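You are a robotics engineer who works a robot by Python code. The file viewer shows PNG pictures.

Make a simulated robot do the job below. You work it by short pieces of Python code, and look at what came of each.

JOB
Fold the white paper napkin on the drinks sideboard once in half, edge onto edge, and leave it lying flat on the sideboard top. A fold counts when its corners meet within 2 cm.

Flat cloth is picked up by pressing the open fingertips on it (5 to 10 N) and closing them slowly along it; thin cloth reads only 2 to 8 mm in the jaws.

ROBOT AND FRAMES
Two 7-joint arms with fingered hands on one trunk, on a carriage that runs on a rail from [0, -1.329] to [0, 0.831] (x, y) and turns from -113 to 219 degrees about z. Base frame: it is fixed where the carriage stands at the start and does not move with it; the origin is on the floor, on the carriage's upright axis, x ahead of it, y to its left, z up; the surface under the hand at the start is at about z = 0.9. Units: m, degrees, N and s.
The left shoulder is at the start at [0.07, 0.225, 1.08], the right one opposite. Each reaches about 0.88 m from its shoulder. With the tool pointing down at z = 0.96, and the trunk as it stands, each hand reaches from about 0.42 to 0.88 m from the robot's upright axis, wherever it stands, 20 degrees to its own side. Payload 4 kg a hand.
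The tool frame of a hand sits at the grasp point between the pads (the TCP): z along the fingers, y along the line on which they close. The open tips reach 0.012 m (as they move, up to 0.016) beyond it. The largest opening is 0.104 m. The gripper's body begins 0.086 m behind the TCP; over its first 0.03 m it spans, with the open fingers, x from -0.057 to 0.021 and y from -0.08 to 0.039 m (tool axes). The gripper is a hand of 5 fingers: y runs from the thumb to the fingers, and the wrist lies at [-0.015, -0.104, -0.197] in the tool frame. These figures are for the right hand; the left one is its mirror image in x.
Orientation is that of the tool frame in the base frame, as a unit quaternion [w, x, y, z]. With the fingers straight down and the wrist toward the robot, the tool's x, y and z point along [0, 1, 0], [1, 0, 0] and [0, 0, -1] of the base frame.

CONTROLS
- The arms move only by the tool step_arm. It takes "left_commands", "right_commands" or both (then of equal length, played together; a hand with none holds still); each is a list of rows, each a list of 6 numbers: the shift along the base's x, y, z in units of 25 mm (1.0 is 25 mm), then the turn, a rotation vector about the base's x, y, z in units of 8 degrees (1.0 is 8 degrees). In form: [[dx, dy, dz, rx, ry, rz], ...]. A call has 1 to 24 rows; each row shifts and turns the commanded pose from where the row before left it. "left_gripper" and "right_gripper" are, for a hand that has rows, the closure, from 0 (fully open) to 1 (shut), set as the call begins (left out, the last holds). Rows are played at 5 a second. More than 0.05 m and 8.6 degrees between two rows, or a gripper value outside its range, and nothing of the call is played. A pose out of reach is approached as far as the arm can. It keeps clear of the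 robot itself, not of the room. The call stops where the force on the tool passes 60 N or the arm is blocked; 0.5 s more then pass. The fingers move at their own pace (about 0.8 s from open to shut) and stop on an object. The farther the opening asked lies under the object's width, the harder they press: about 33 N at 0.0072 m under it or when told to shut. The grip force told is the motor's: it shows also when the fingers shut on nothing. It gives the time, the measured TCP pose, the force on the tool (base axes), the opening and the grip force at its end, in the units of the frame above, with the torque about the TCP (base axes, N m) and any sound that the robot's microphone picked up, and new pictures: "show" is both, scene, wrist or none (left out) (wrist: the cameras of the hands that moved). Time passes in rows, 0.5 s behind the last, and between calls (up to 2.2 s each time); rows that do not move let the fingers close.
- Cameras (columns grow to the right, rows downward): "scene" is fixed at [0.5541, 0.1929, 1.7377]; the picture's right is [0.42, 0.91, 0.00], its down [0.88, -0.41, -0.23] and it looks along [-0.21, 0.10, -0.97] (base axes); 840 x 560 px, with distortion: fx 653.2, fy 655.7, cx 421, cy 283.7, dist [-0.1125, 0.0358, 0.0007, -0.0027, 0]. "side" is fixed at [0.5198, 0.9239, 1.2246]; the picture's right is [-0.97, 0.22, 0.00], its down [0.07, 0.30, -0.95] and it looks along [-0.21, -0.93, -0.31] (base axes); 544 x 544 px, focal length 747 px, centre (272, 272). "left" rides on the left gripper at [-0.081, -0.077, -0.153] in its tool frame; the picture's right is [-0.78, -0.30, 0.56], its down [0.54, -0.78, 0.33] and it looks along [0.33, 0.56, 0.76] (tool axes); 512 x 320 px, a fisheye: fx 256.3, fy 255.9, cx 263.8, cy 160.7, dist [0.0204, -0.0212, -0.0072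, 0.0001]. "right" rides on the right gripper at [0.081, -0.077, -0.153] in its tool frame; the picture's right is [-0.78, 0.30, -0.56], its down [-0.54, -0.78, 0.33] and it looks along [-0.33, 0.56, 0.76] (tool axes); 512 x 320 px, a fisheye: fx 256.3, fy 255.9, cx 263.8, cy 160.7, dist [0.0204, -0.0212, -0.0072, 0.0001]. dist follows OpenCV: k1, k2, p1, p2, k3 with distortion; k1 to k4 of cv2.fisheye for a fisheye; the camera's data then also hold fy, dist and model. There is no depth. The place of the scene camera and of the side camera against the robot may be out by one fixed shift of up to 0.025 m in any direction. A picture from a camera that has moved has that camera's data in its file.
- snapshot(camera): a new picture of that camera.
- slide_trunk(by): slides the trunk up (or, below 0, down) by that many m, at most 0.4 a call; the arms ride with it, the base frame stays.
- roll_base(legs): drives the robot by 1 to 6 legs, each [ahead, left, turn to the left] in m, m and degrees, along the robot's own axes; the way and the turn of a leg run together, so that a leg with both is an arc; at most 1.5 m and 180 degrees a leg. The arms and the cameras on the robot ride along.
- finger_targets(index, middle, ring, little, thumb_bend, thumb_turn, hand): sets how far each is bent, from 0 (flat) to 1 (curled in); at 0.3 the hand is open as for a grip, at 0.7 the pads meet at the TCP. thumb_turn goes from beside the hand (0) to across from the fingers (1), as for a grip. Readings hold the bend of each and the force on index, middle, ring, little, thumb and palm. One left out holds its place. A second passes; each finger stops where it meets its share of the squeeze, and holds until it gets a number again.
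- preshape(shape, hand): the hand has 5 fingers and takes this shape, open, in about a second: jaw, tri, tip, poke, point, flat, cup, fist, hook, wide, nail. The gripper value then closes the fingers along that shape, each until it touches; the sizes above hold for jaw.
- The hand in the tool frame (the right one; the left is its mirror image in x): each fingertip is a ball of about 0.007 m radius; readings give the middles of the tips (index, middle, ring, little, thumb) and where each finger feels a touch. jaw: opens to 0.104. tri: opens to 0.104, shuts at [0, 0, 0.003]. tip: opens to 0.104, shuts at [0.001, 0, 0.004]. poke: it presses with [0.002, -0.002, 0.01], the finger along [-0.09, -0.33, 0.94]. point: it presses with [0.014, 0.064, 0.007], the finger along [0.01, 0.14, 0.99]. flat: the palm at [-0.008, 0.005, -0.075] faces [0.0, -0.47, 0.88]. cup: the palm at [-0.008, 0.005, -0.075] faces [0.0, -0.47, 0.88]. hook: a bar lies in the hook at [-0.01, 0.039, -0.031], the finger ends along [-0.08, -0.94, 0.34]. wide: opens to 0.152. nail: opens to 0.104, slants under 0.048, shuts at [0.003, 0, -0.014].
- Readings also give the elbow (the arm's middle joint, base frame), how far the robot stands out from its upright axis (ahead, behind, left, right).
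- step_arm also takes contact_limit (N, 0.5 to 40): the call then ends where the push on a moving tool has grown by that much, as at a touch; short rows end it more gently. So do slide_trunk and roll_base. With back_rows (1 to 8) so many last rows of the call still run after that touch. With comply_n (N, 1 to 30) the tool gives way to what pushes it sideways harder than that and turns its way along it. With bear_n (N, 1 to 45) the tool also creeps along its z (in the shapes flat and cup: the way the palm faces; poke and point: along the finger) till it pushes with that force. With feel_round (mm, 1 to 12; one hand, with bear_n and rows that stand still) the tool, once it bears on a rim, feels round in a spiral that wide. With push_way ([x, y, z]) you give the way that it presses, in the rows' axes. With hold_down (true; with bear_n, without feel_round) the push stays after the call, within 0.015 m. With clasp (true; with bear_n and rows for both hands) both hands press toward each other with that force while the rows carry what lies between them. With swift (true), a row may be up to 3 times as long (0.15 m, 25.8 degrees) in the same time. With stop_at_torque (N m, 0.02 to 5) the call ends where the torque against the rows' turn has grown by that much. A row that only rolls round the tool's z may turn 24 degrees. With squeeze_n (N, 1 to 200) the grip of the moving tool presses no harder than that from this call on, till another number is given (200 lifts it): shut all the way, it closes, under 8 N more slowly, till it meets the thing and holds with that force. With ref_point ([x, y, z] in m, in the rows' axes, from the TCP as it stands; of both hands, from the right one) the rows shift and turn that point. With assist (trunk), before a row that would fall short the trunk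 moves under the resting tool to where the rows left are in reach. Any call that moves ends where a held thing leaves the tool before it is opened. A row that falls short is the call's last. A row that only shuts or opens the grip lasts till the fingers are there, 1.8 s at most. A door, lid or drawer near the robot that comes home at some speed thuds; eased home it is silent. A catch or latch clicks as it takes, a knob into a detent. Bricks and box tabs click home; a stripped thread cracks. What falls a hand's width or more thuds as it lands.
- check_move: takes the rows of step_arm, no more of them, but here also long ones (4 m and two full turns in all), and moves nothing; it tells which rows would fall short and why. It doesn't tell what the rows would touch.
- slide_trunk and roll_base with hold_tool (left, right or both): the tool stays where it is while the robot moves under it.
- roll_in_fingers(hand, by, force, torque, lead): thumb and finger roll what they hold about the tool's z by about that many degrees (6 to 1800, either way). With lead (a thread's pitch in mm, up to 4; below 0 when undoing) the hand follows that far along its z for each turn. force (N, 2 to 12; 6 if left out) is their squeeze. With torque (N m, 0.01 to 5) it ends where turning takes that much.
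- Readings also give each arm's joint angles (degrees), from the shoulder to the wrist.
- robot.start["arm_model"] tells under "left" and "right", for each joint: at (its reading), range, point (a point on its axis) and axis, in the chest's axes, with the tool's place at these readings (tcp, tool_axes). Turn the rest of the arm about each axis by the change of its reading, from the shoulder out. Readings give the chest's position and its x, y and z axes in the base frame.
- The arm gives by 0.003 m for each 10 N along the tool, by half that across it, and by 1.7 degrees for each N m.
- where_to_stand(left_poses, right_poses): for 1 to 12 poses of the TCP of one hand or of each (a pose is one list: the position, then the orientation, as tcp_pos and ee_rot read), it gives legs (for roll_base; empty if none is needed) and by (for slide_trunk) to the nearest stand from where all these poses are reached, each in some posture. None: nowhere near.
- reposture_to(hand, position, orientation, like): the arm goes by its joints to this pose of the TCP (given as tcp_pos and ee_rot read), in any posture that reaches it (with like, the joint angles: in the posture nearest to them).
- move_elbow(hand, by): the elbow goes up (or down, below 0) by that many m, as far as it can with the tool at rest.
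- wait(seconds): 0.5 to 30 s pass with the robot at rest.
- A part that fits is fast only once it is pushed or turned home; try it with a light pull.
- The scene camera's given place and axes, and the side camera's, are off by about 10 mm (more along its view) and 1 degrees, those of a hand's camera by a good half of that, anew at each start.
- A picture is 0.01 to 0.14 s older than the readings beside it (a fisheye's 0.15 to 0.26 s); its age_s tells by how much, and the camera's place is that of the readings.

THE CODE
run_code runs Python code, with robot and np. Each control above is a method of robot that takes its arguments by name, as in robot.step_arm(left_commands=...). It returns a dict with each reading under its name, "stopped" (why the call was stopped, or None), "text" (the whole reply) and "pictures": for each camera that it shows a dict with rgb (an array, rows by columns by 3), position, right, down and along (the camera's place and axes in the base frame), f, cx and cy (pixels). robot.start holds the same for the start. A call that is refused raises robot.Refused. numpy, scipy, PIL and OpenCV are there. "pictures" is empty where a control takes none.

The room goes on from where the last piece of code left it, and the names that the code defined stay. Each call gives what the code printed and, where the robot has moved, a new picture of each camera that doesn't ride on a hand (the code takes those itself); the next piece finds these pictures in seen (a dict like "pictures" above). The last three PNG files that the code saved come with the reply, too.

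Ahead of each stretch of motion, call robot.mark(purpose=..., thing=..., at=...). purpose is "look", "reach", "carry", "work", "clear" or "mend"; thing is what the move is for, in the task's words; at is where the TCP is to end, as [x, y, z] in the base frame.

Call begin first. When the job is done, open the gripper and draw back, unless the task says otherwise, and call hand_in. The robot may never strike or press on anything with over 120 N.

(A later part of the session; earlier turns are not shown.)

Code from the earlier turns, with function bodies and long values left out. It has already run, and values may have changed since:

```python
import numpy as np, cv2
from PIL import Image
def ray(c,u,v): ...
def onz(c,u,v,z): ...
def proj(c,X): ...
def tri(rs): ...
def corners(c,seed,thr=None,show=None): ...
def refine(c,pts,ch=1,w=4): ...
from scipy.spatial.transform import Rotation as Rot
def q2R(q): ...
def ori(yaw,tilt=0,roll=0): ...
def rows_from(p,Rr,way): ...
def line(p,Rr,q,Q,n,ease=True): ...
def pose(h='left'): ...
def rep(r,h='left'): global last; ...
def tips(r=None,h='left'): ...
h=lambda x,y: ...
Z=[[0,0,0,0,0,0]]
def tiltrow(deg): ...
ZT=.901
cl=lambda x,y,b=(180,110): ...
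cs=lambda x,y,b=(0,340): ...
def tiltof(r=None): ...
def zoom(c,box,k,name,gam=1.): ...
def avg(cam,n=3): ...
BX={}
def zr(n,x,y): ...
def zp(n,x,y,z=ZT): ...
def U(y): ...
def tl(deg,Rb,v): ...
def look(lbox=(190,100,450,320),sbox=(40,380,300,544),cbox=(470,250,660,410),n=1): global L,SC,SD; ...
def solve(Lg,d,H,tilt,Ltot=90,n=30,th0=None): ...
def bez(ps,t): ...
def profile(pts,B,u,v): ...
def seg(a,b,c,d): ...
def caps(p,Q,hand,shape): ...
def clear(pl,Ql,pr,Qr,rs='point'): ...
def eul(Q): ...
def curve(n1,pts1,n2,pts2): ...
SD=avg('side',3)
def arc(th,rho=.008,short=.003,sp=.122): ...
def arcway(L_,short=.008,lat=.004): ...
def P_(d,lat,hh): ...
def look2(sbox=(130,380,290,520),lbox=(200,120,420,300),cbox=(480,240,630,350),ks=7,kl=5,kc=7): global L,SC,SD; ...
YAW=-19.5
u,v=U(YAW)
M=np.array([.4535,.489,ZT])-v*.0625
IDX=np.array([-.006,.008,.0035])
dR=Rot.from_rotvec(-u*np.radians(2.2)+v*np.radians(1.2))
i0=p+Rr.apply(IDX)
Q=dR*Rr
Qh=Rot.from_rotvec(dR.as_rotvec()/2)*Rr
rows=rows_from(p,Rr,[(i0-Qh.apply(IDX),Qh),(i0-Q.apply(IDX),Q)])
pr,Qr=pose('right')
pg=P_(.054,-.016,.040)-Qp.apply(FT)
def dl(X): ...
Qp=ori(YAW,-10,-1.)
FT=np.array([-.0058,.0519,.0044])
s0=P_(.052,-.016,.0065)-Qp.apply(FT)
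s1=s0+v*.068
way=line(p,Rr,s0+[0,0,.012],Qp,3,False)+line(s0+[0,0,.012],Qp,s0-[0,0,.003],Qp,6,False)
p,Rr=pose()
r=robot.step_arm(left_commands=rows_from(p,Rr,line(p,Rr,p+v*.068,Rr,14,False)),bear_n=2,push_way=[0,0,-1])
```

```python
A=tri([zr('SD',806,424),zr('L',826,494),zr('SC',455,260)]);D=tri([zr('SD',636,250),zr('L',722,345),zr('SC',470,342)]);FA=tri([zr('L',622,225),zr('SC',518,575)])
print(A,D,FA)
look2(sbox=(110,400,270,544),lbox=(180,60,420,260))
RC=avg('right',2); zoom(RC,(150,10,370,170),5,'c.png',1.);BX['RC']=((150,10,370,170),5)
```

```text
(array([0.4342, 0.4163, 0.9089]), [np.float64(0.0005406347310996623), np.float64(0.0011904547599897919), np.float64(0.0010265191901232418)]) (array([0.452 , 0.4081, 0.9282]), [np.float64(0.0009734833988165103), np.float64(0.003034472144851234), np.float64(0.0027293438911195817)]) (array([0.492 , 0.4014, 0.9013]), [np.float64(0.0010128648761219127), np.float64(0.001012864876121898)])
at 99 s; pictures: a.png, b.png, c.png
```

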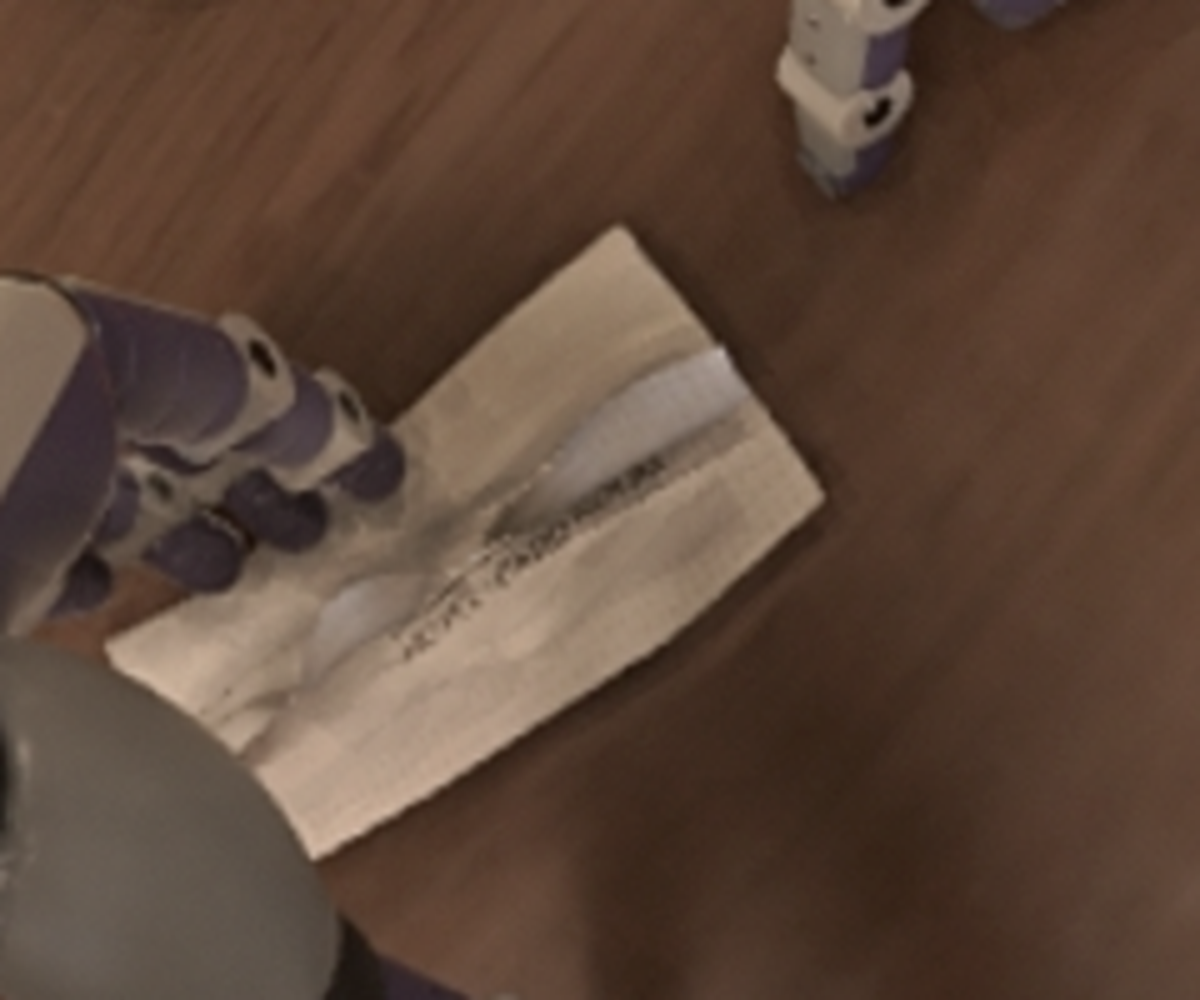

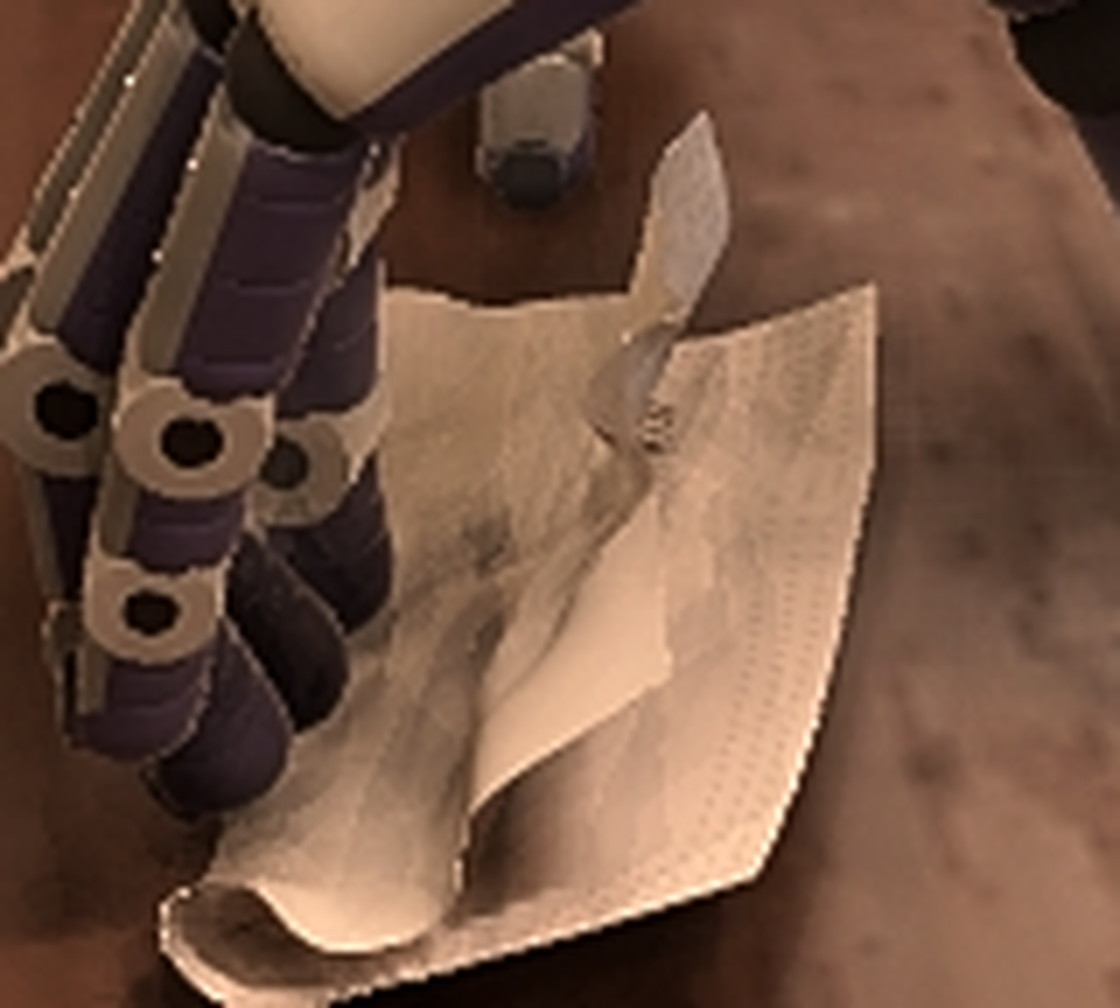

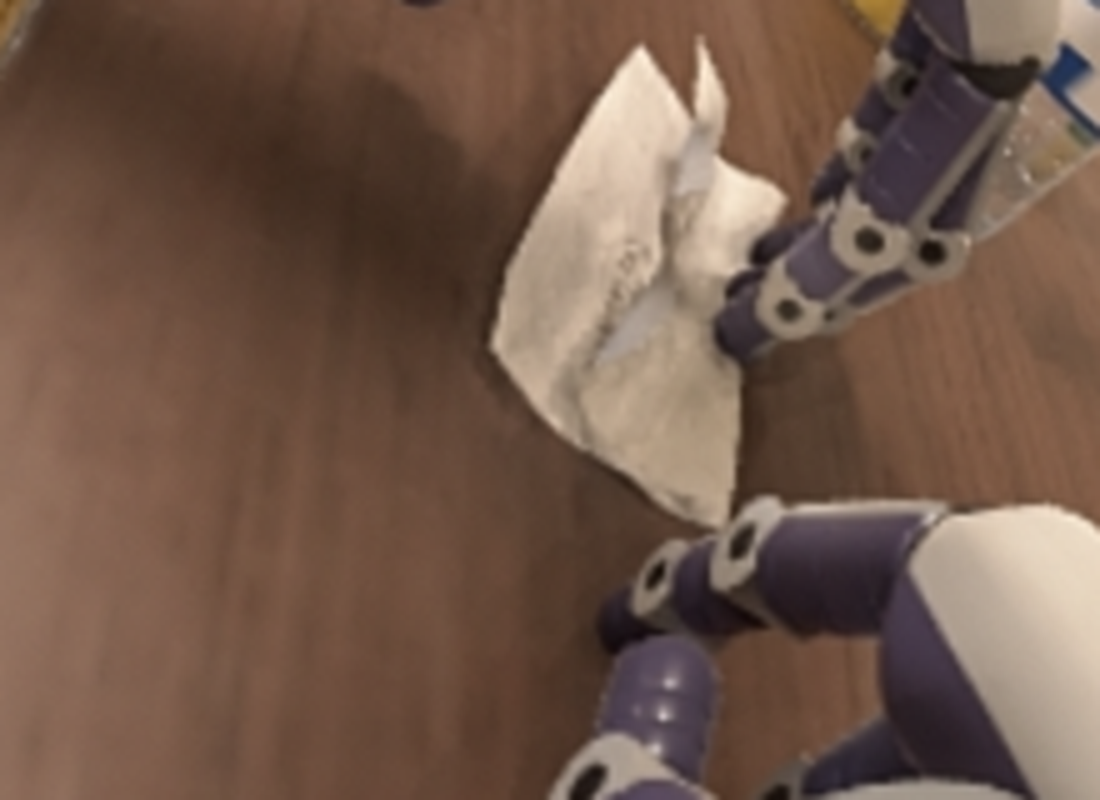

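```python
p,Rr=pose();pr,Qr=pose('right')
off=tips(h='right')[0]-pr
t0=tips(h='right')[0]
t1=np.array([.481,.372,.932])
wayR=[(x-off,Qr) for x in [t0+[0,0,.008],t0+[.005,0,.017],t0+[.010,.001,.023],t1]]+[(t1-off,Qr)]*5
dlt=np.array([0,-.045,0])
wayL=[(p,Rr)]+line(p,Rr,p+dlt,Rr,8)
print(clear(*wayL[-1],*wayR[-1]))
robot.mark(purpose="mend",thing="slide the folded white paper napkin back to its place",at=[float(x) for x in p+dlt])
r=robot.step_arm(left_commands=rows_from(p,Rr,wayL),right_commands=rows_from(pr,Qr,wayR)); rep(r); print(tips(),tips(h='right')[0])
look2(sbox=(110,380,270,520),lbox=(180,60,420,260))
```

```text
(0.03, 'index1', 'index')
t 101.7 stopped None
  tcp_pos [0.4542, 0.4404, 0.9209]
  ee_rot [-0.065, 0.813, 0.575, -0.058]
  contact_force [-0.1, 0.9, 4.1]
  torque [0.0, -0.19, 0.05]
  gripper_width 0.0914
  finger_force 0.0
  bend [0.35, 0.35, 0.35, 0.36, 0.34, 0.98]
  finger forces [0.1, 0.0, 0.1, 0.0, 0.0, 0.1]
  fingertips [[-0.0058, 0.0519, 0.0044], [0.0116, 0.0522, 0.0041], [0.0279, 0.053, 0.0001], [0.0434, 0.0532, -0.0172], [-0.0002, -0.0527, 0.0032]]
  joint angles [-26.0, 90.1, 35.3, 108.9, 94.1, -71.6, 0.0]
[[0.4997 0.418  0.9077]
 [0.5058 0.4343 0.9076]
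 [0.5126 0.4492 0.9111]
 [0.5209 0.4631 0.9278]
 [0.4047 0.4577 0.9268]] [0.4796 0.3724 0.9262]
at 102 s; pictures: scene, side, a.png, b.png, c.png
```

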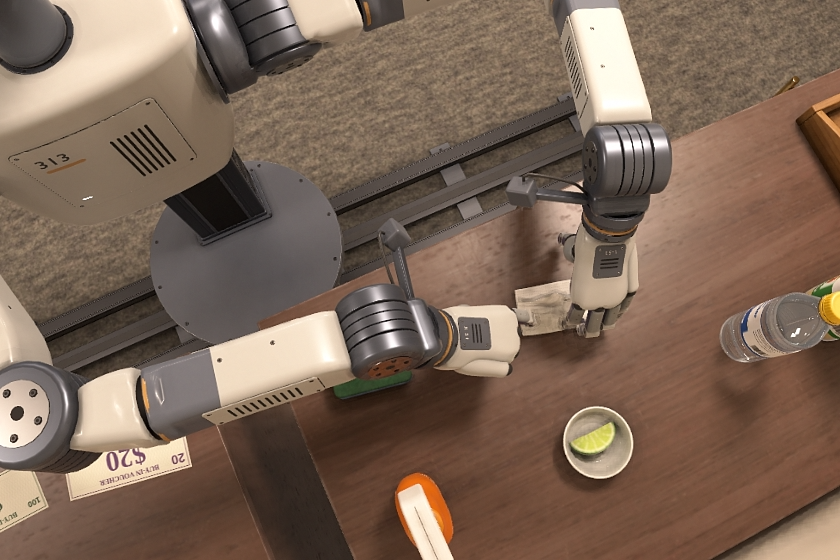

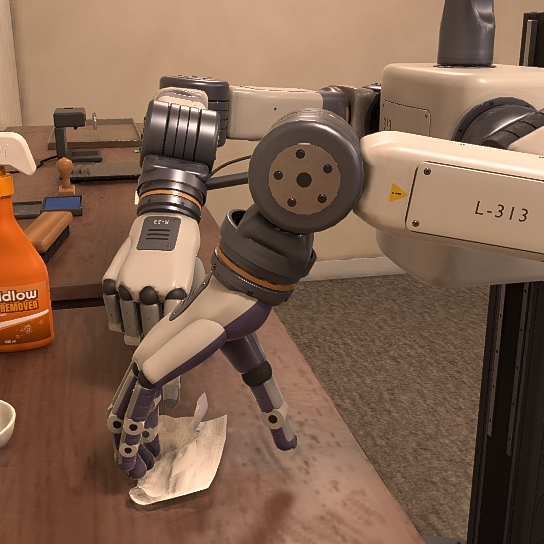

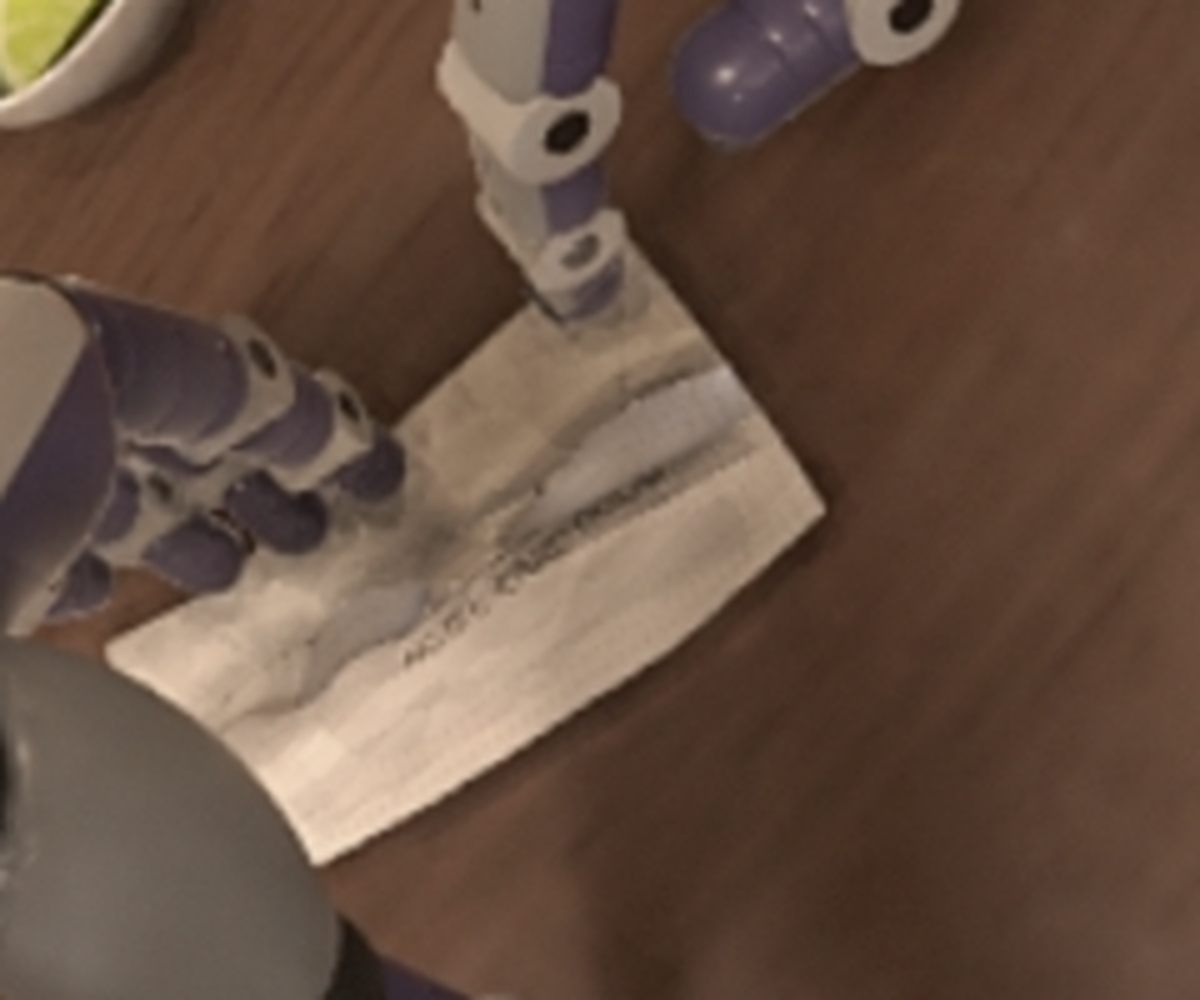

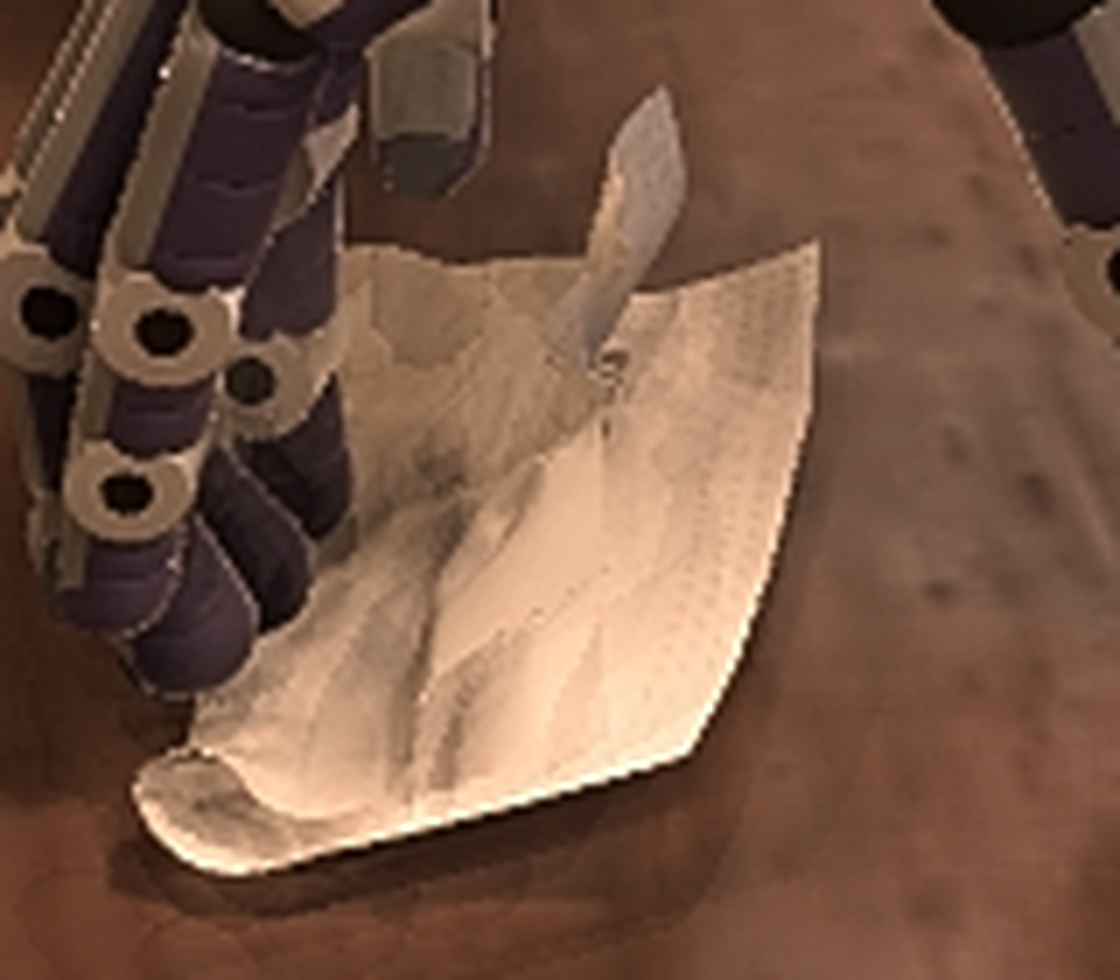

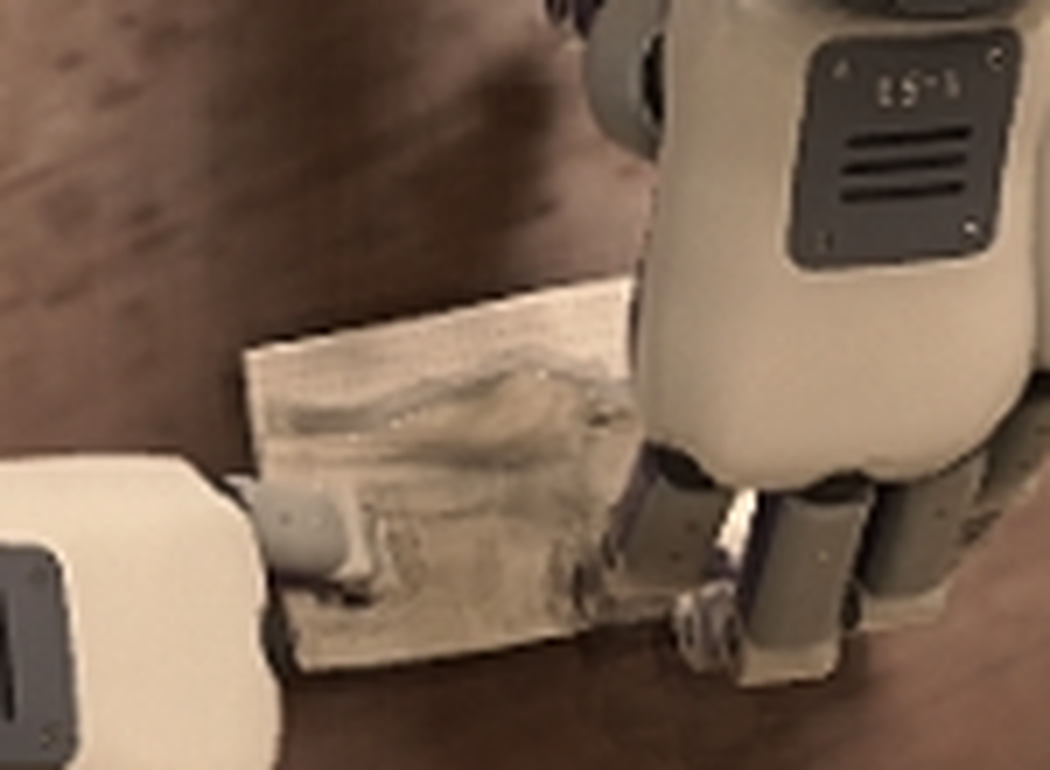

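```python
A=tri([zr('SD',819,240),zr('L',827,512),zr('SC',243,352)])[0];FA=tri([zr('L',620,212),zr('SC',302,670)])[0];B=tri([zr('SD',692,757),zr('L',318,866)])[0]
print(A,FA,B)
YAW=np.degrees(np.arctan2(-(B-A)[0],(B-A)[1]));print(YAW);u,v=U(YAW);M=(A+B)/2;M[2]=ZT
pr,Qr=pose('right');p,Rr=pose()
RT=np.array([.0142,.0624,.0002])
Q2=ori(68,12)
t0=pr+Qr.apply(RT);print(dl(t0))
rv=(Q2*Qr.inv()).as_rotvec()
tp=[P_(.045,-.049,.019),P_(.043,-.049,.013),P_(.039,-.049,.010)]+[P_(d,-.049,.009) for d in np.arange(.035,.006,-.004)]
way=[]
for i,x in enumerate(tp):
    Q=Rot.from_rotvec(rv*min(1,(i+1)/3))*Qr; way.append((x-Q.apply(RT),Q))
print([clear(p,Rr,a,b) for a,b in way[::3]])
rows=rows_from(pr,Qr,way)
c=robot.check_move(right_commands=rows)['text'];print(c)
if 'short' not in c:
    robot.mark(purpose="work",thing="smooth the white paper napkin's upper corner flat",at=[float(x) for x in way[-1][0]])
    r=robot.step_arm(right_commands=rows,contact_limit=5); rep(r,'right'); print(dl(tips(h='right')[0]))
    r=robot.step_arm(right_commands=Z*4,bear_n=6,push_way=[0,0,-1]); rep(r,'right'); print(dl(tips(h='right')[0]),r['left_contact_force'])
    look2(sbox=(110,380,270,520),lbox=(180,60,420,260))
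```

```text
[0.4334 0.373  0.9089] [0.4912 0.3558 0.9086] [0.4617 0.4714 0.9064]
-16.084684904661803
[ 43.9199 -39.6483  25.4443]
[(0.045, 'index1', 'index'), (0.046, 'index2', 'index'), (0.044, 'index2', 'index'), (0.043, 'index2', 'index')]
every row is in reach
right fingertips at the last pose, as now bent (base frame): [[0.443, 0.373, 0.909], [0.435, 0.29, 0.952], [0.447, 0.281, 0.956], [0.458, 0.275, 0.96], [0.425, 0.341, 0.929]]
t 105.0 stopped None
  tcp_pos [0.4322, 0.3112, 0.896]
  ee_rot [0.021, 0.192, 0.976, 0.102]
  contact_force [0.3, 0.0, 0.8]
  torque [0.0, 0.0, 0.03]
  gripper_width 0.0003
  finger_force 0.1
  bend [0.29, 1.0, 1.0, 1.0, 0.98, 0.87]
  finger forces [0.1, 0.0, 0.0, 0.1, 0.0, 0.0]
  fingertips [[0.0136, 0.0631, 0.0005], [-0.0099, -0.0069, -0.0583], [-0.0249, -0.0097, -0.0631], [-0.037, -0.01, -0.0684], [0.0182, 0.0312, -0.0261]]
  joint angles [90.1, -10.0, -91.6, 85.4, -118.5, 46.8, -140.5]
[  9.1305 -47.9622   7.5546]
t 106.3 stopped None
  tcp_pos [0.4321, 0.3105, 0.8912]
  ee_rot [0.02, 0.194, 0.975, 0.107]
  contact_force [0.4, -2.1, 4.5]
  torque [0.29, -0.06, 0.01]
  gripper_width 0.0003
  finger_force 0.0
  bend [0.28, 1.0, 1.0, 1.0, 0.98, 0.87]
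  finger forces [0.7, 0.0, 0.1, 0.0, 0.0, 0.0]
  fingertips [[0.0137, 0.0642, -0.001], [-0.0099, -0.0069, -0.0583], [-0.0249, -0.0097, -0.0631], [-0.037, -0.01, -0.0684], [0.0182, 0.0312, -0.0261]]
  joint angles [89.4, -9.7, -92.0, 85.7, -119.8, 46.0, -139.7]
[  9.5026 -48.0087   5.1028] [0.4, -0.1, 3.1]
at 106 s; pictures: scene, side, a.png, b.png, c.png
```

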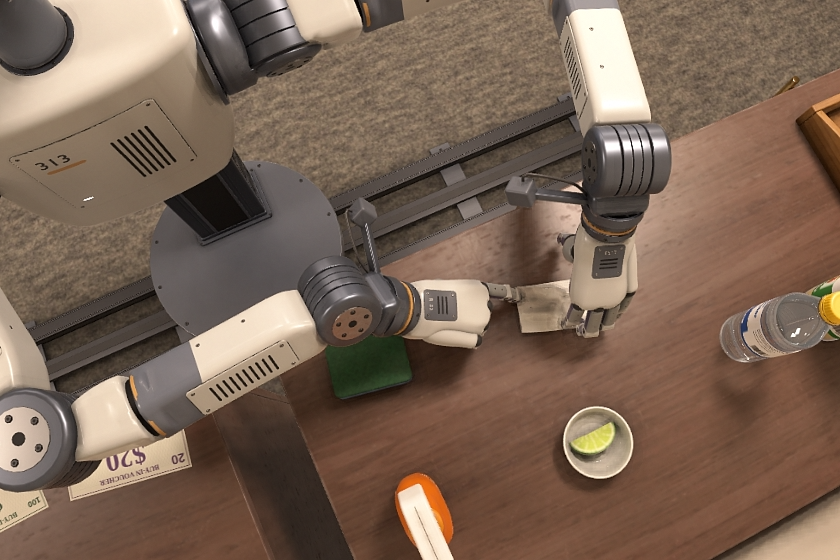

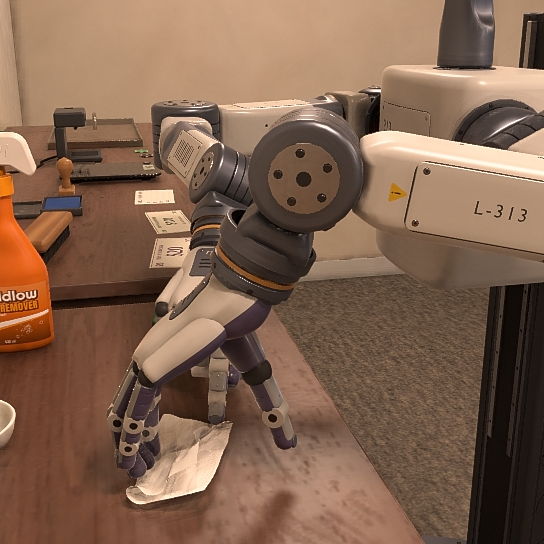

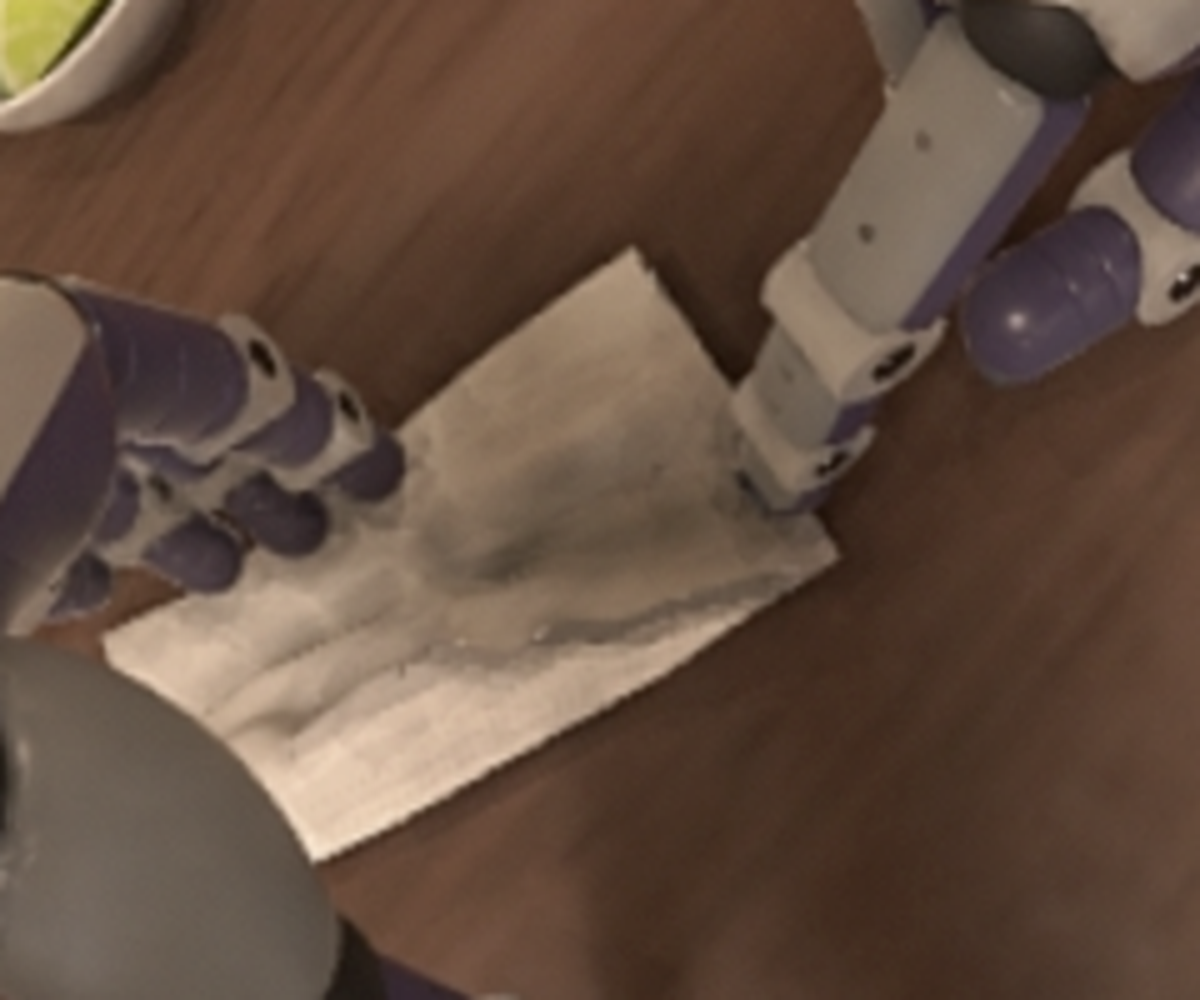

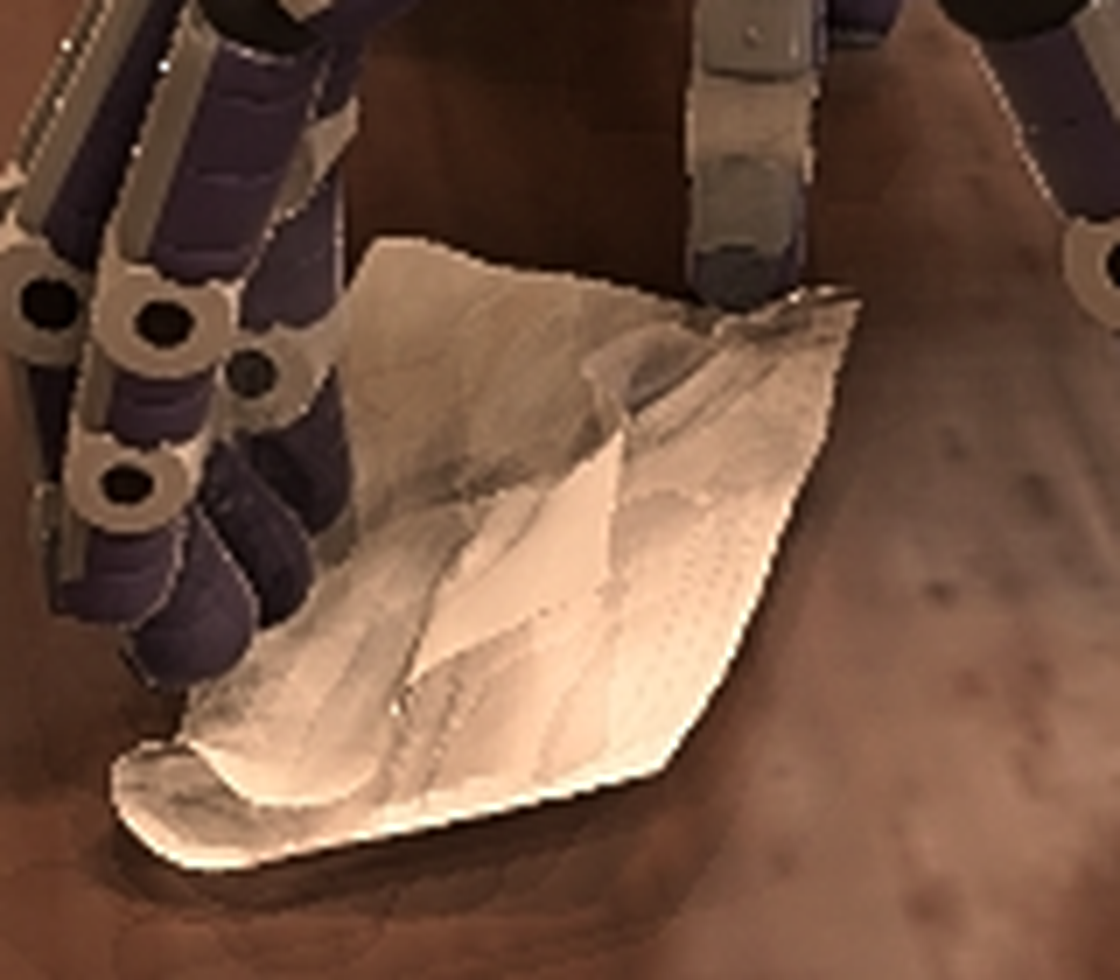

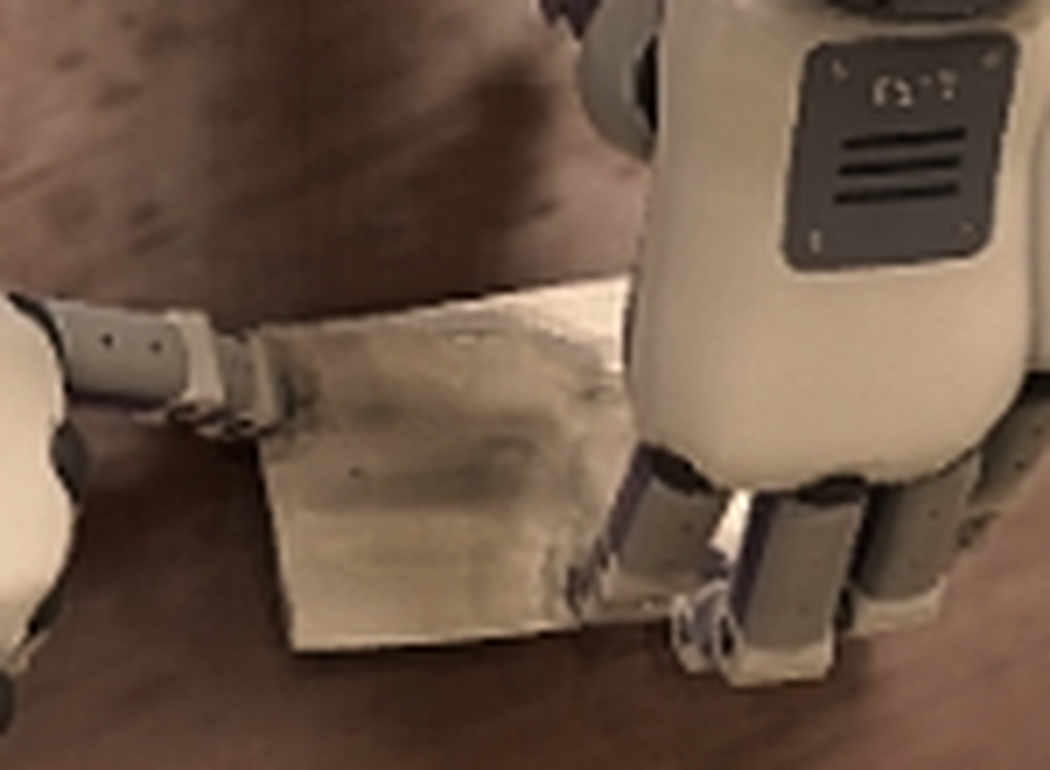

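```python
A=zp('L',838,556);B=tri([zr('SD',662,770),zr('L',312,863)])[0];C=tri([zr('SD',610,590),zr('L',235,745)])
print(A,B,C)
YAW=np.degrees(np.arctan2(-(B-A)[0],(B-A)[1]));print(YAW);u,v=U(YAW);M=A+v*.0625;M[2]=ZT
p,Rr=pose();pr,Qr=pose('right')
Qf=ori(YAW,25,0)
FL=np.array([.011,.105,-.02])
goal=P_(.058,.028,.007)-Qf.apply(FL);print(goal)
Qh=ori(YAW,12,0); ph=P_(-.012,.017,.075)
way=[(p+[0,0,.012],Rr),(p+[0,0,.028],Rr)]+line(p+[0,0,.028],Rr,ph,Qh,4,False)
print(robot.check_move(left_commands=rows_from(p,Rr,way+[(goal+u*.015+[0,0,.035],Qf),(goal,Qf)]))['text'])
print([clear(a,b,pr,Qr) for a,b in way],clear(goal,Qf,pr,Qr))
```

```text
[0.4299 0.3778 0.901 ] [0.4641 0.472  0.9054] (array([0.4732, 0.4613, 0.9233]), [np.float64(0.0040959061260754034), np.float64(0.004095906126075446)])
-19.98319977352093
[0.4301 0.4623 0.8455]
every row is in reach
left fingertips at the last pose, as now bent (base frame): [[0.473, 0.439, 0.863], [0.478, 0.455, 0.863], [0.483, 0.471, 0.867], [0.482, 0.488, 0.882], [0.384, 0.477, 0.82]]
[(0.047, 'index2', 'index'), (0.054, 'index2', 'index'), (0.061, 'index2', 'index'), (0.067, 'index2', 'index'), (0.074, 'index2', 'index'), (0.081, 'index2', 'index')] (0.06, 'index1', 'index')
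at 106 s; pictures: scene, side
```

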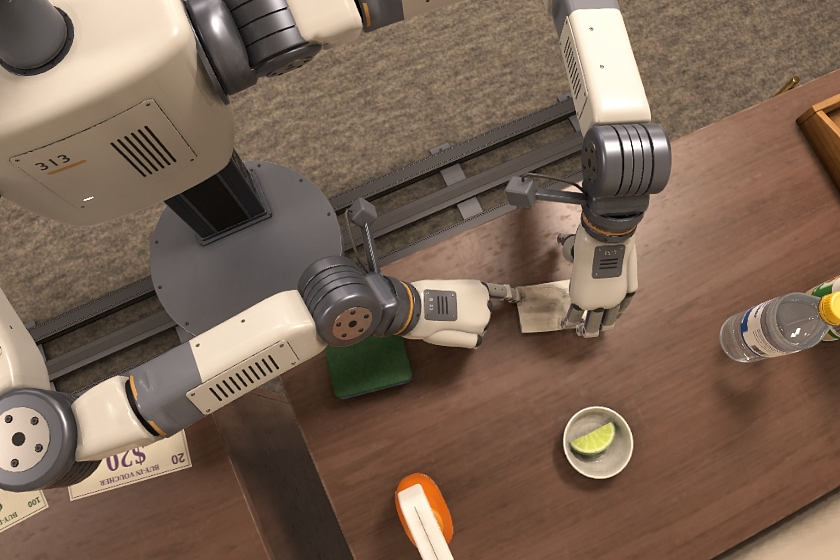

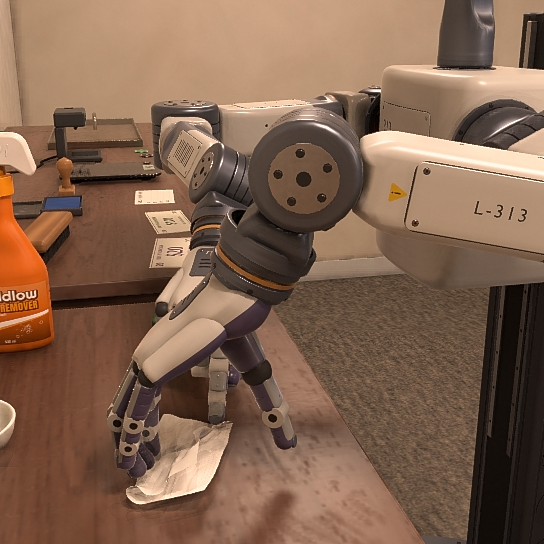

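```python
o,d=zr('SD',662,770)
ts_=np.linspace(.4,.7,600);X=o+ts_[:,None]*d;B=X[np.argmin(abs(np.linalg.norm(X-A,axis=1)-.1235)+10*(X[:,1]<A[1]))];print(B)
YAW=np.degrees(np.arctan2(-(B-A)[0],(B-A)[1]));print(YAW);u,v=U(YAW);M=A+v*.0625;M[2]=ZT
Qf=ori(YAW,25,0)
Qh=ori(YAW,12,0); ph=P_(-.012,.017,.070)
way=[(p+[0,0,.012],Rr),(p+[0,0,.028],Rr)]+line(p+[0,0,.028],Rr,ph,Qh,4,False)
robot.mark(purpose="reach",thing="white paper napkin: flat hand over its left half",at=[float(x) for x in ph])
r=robot.step_arm(left_commands=rows_from(p,Rr,way))
r=robot.preshape(shape='flat',hand='left'); rep(r); print([dl(x).round(1) for x in tips()])
look2(sbox=(110,380,270,520),lbox=(180,80,420,280))
```

```text
[0.4686 0.4932 0.9208]
-18.58086011353228
t 109.0 stopped None
  tcp_pos [0.4437, 0.4562, 0.9681]
  ee_rot [0.084, 0.806, 0.583, 0.057]
  contact_force [0.1, 1.1, 0.1]
  torque [0.05, 0.03, 0.01]
  gripper_width 0.0959
  finger_force 0.0
  bend [0.03, 0.02, 0.02, 0.06, 0.32, 0.07]
  finger forces [0.1, 0.0, 0.0, 0.1, 0.0, 0.0]
  fingertips [[-0.0114, 0.0936, -0.0218], [0.0099, 0.1037, -0.017], [0.0316, 0.0956, -0.0216], [0.0526, 0.0709, -0.031], [-0.0459, 0.0544, -0.0466]]
  joint angles [-20.2, 68.3, 49.2, 115.9, 87.9, -74.5, -6.6]
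[array([ 75.5,   5.5, 107.4]), array([ 86.2,  26.8, 104.6]), array([ 77.2,  48.5, 107.4]), array([ 51. ,  69.4, 111.5]), array([ 32.3, -29.1, 124. ])]
at 109 s; pictures: scene, side, a.png, b.png, c.png
```

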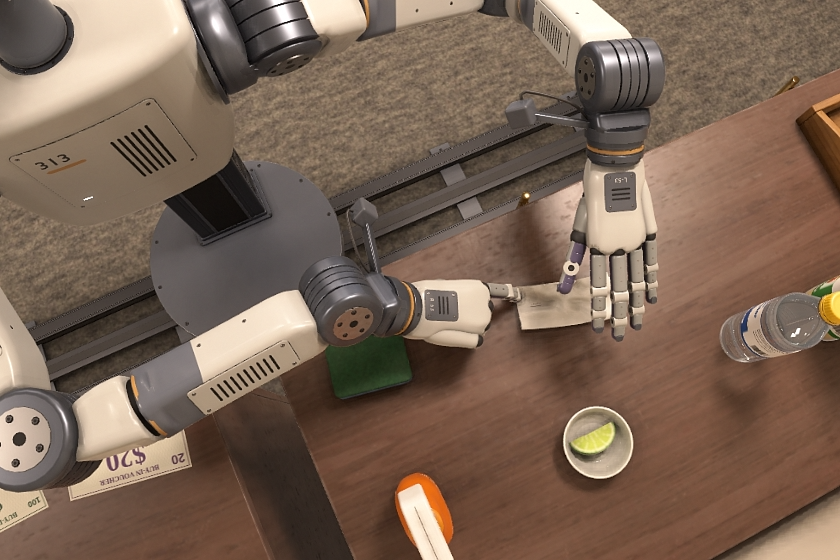

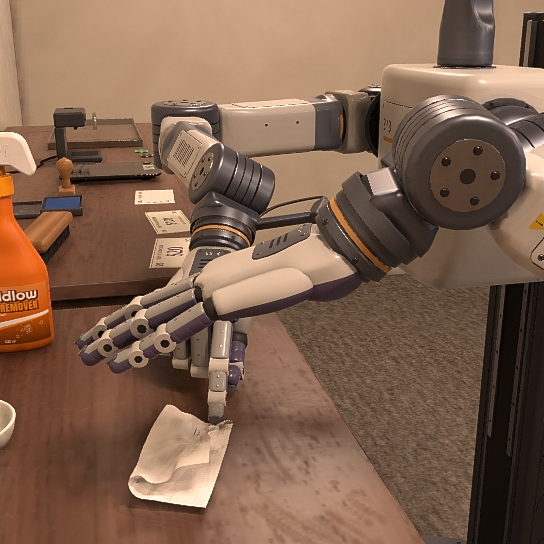

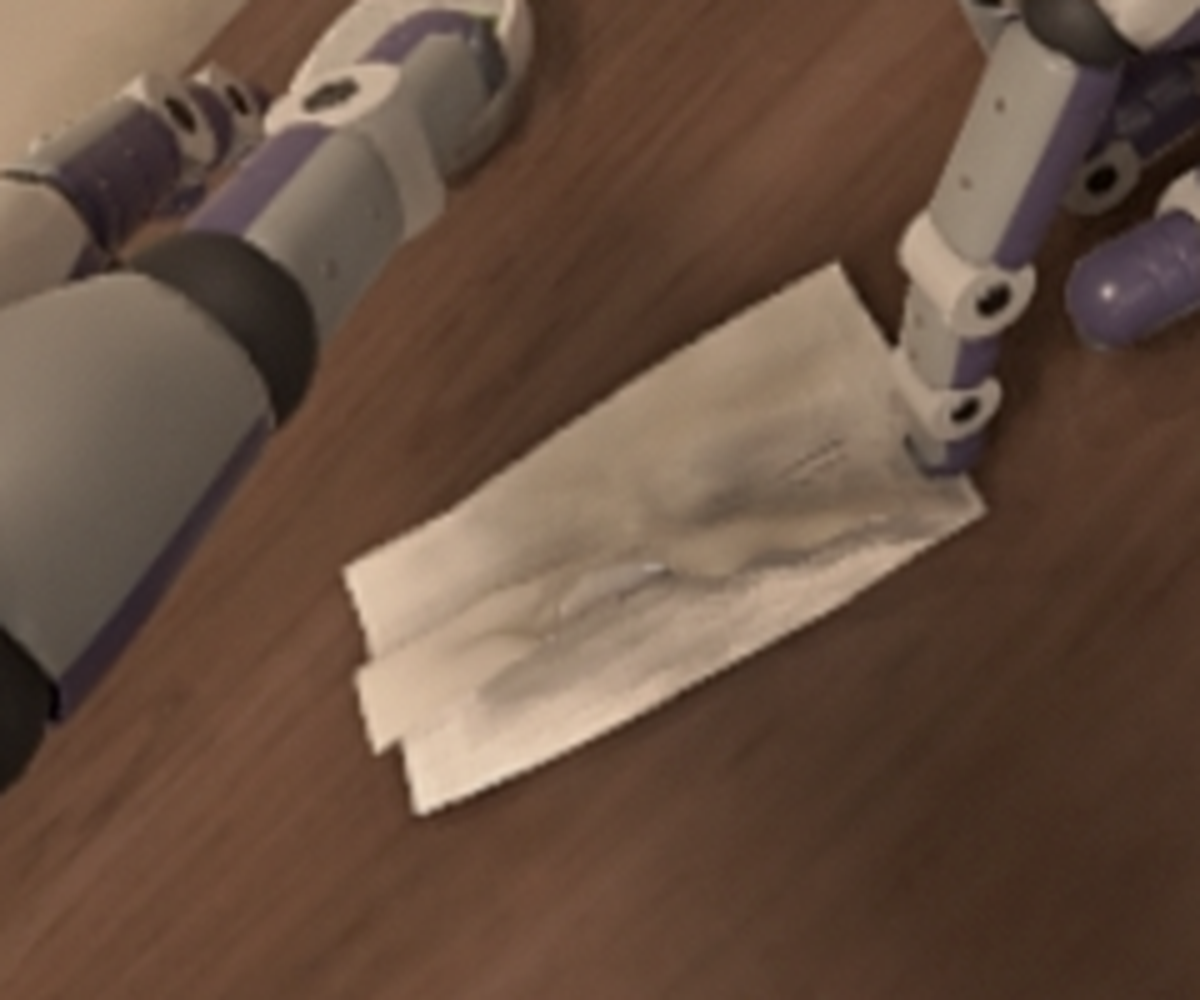

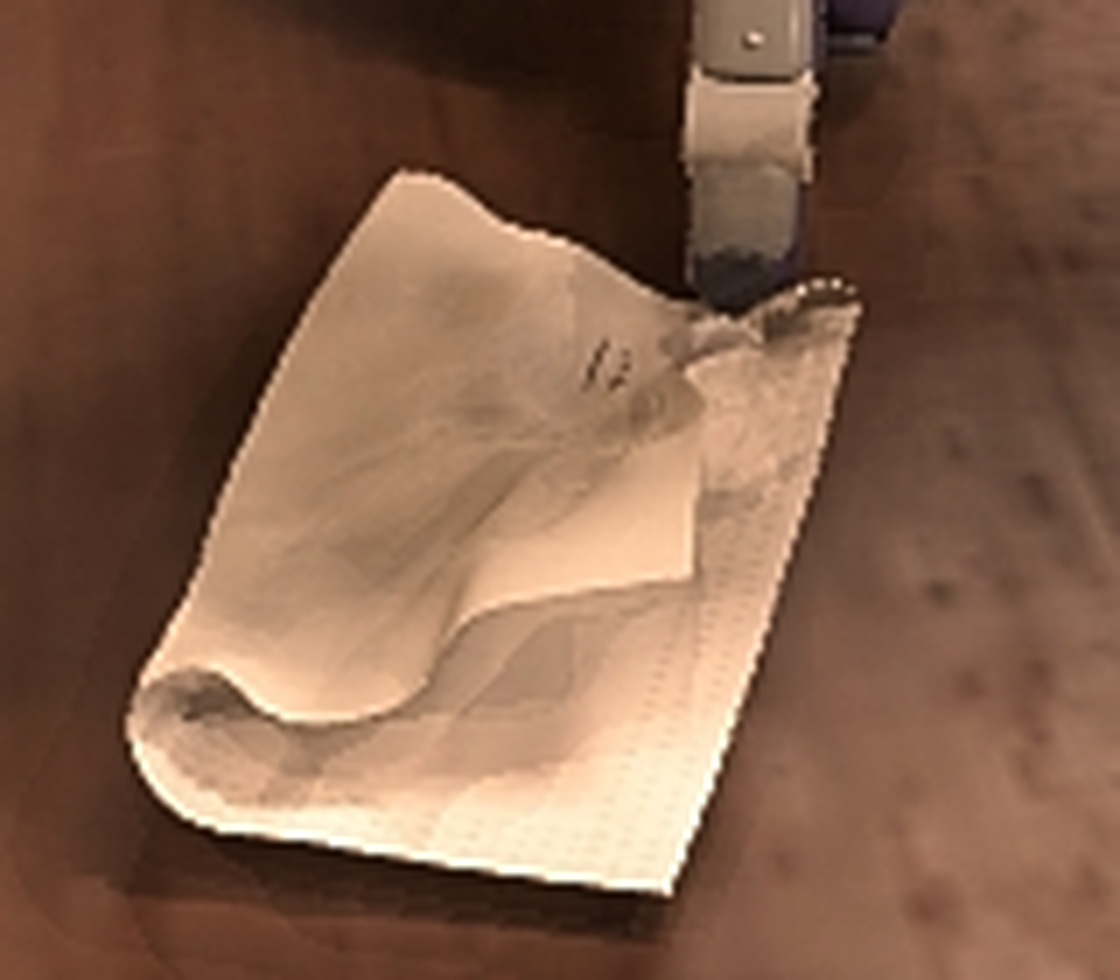

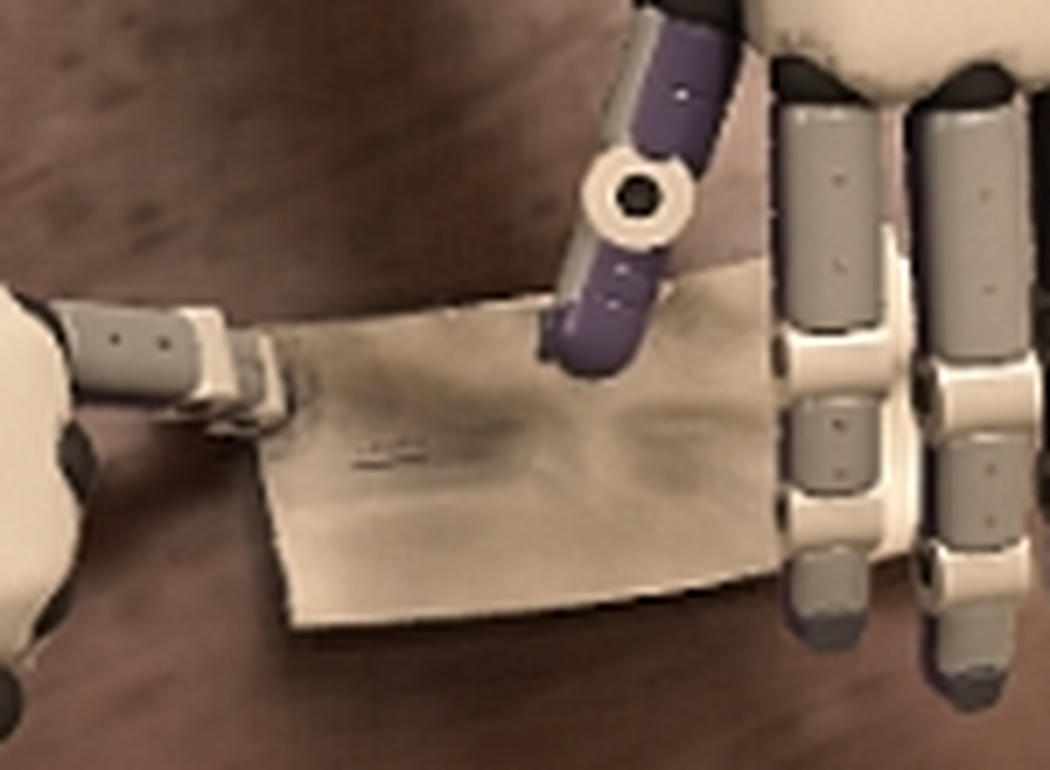

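```python
B=tri([zr('SD',672,893),zr('L',417,815)]);C=tri([zr('SD',694,577),zr('L',376,754)]);A=tri([zr('SD',862,306),zr('L',987,512)]);FB=tri([zr('SD',128,730),zr('L',345,572)]);FA=tri([zr('SD',400,174),zr('L',838,263),zr('SC',294,628)])
for n_,x in zip('A B C FA FB'.split(),(A,B,C,FA,FB)): print(n_,x[0],dl(x[0]).round(1),np.round(x[1],4))
p,Rr=pose()
a=np.array(Image.fromarray(SD['rgb']).crop((60,150,544,400)).resize((1452,750),Image.LANCZOS))
for th,col in ((25,(0,255,0)),(28,(0,255,255))):
  for xt in (.052,.01):
    t=np.radians(th); dirn=np.array([0,np.cos(t),np.sin(t)]); nrm=np.array([0,-np.sin(t),np.cos(t)])
    X=[p+Rr.apply(np.array([xt,.1037,-.017])+nrm*.007-dirn*s) for s in np.arange(0,.28,.02)]
    for uu,vv in proj(SD,X): cv2.circle(a,(int((uu-60+.5)*3),int((vv-150+.5)*3)),3 if xt>.02 else 2,col,-1)
Image.fromarray(a).save('b.png')
```

```text
A [0.4283 0.3761 0.9012] [ -1.  -64.6   0.2] [0.0005 0.0005]
B [0.4675 0.4942 0.907 ] [-1.4 59.8  6. ] [0.0008 0.0008]
C [0.463  0.4834 0.9347] [-2.2 48.1 33.7] [0.0009 0.0009]
FA [0.4825 0.3564 0.9146] [ 56.7 -66.   13.6] [0.0013 0.0011 0.0015]
FB [0.5182 0.4747 0.9203] [52.8 57.5 19.3] [0.0004 0.0004]
at 109 s; pictures: b.png
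```

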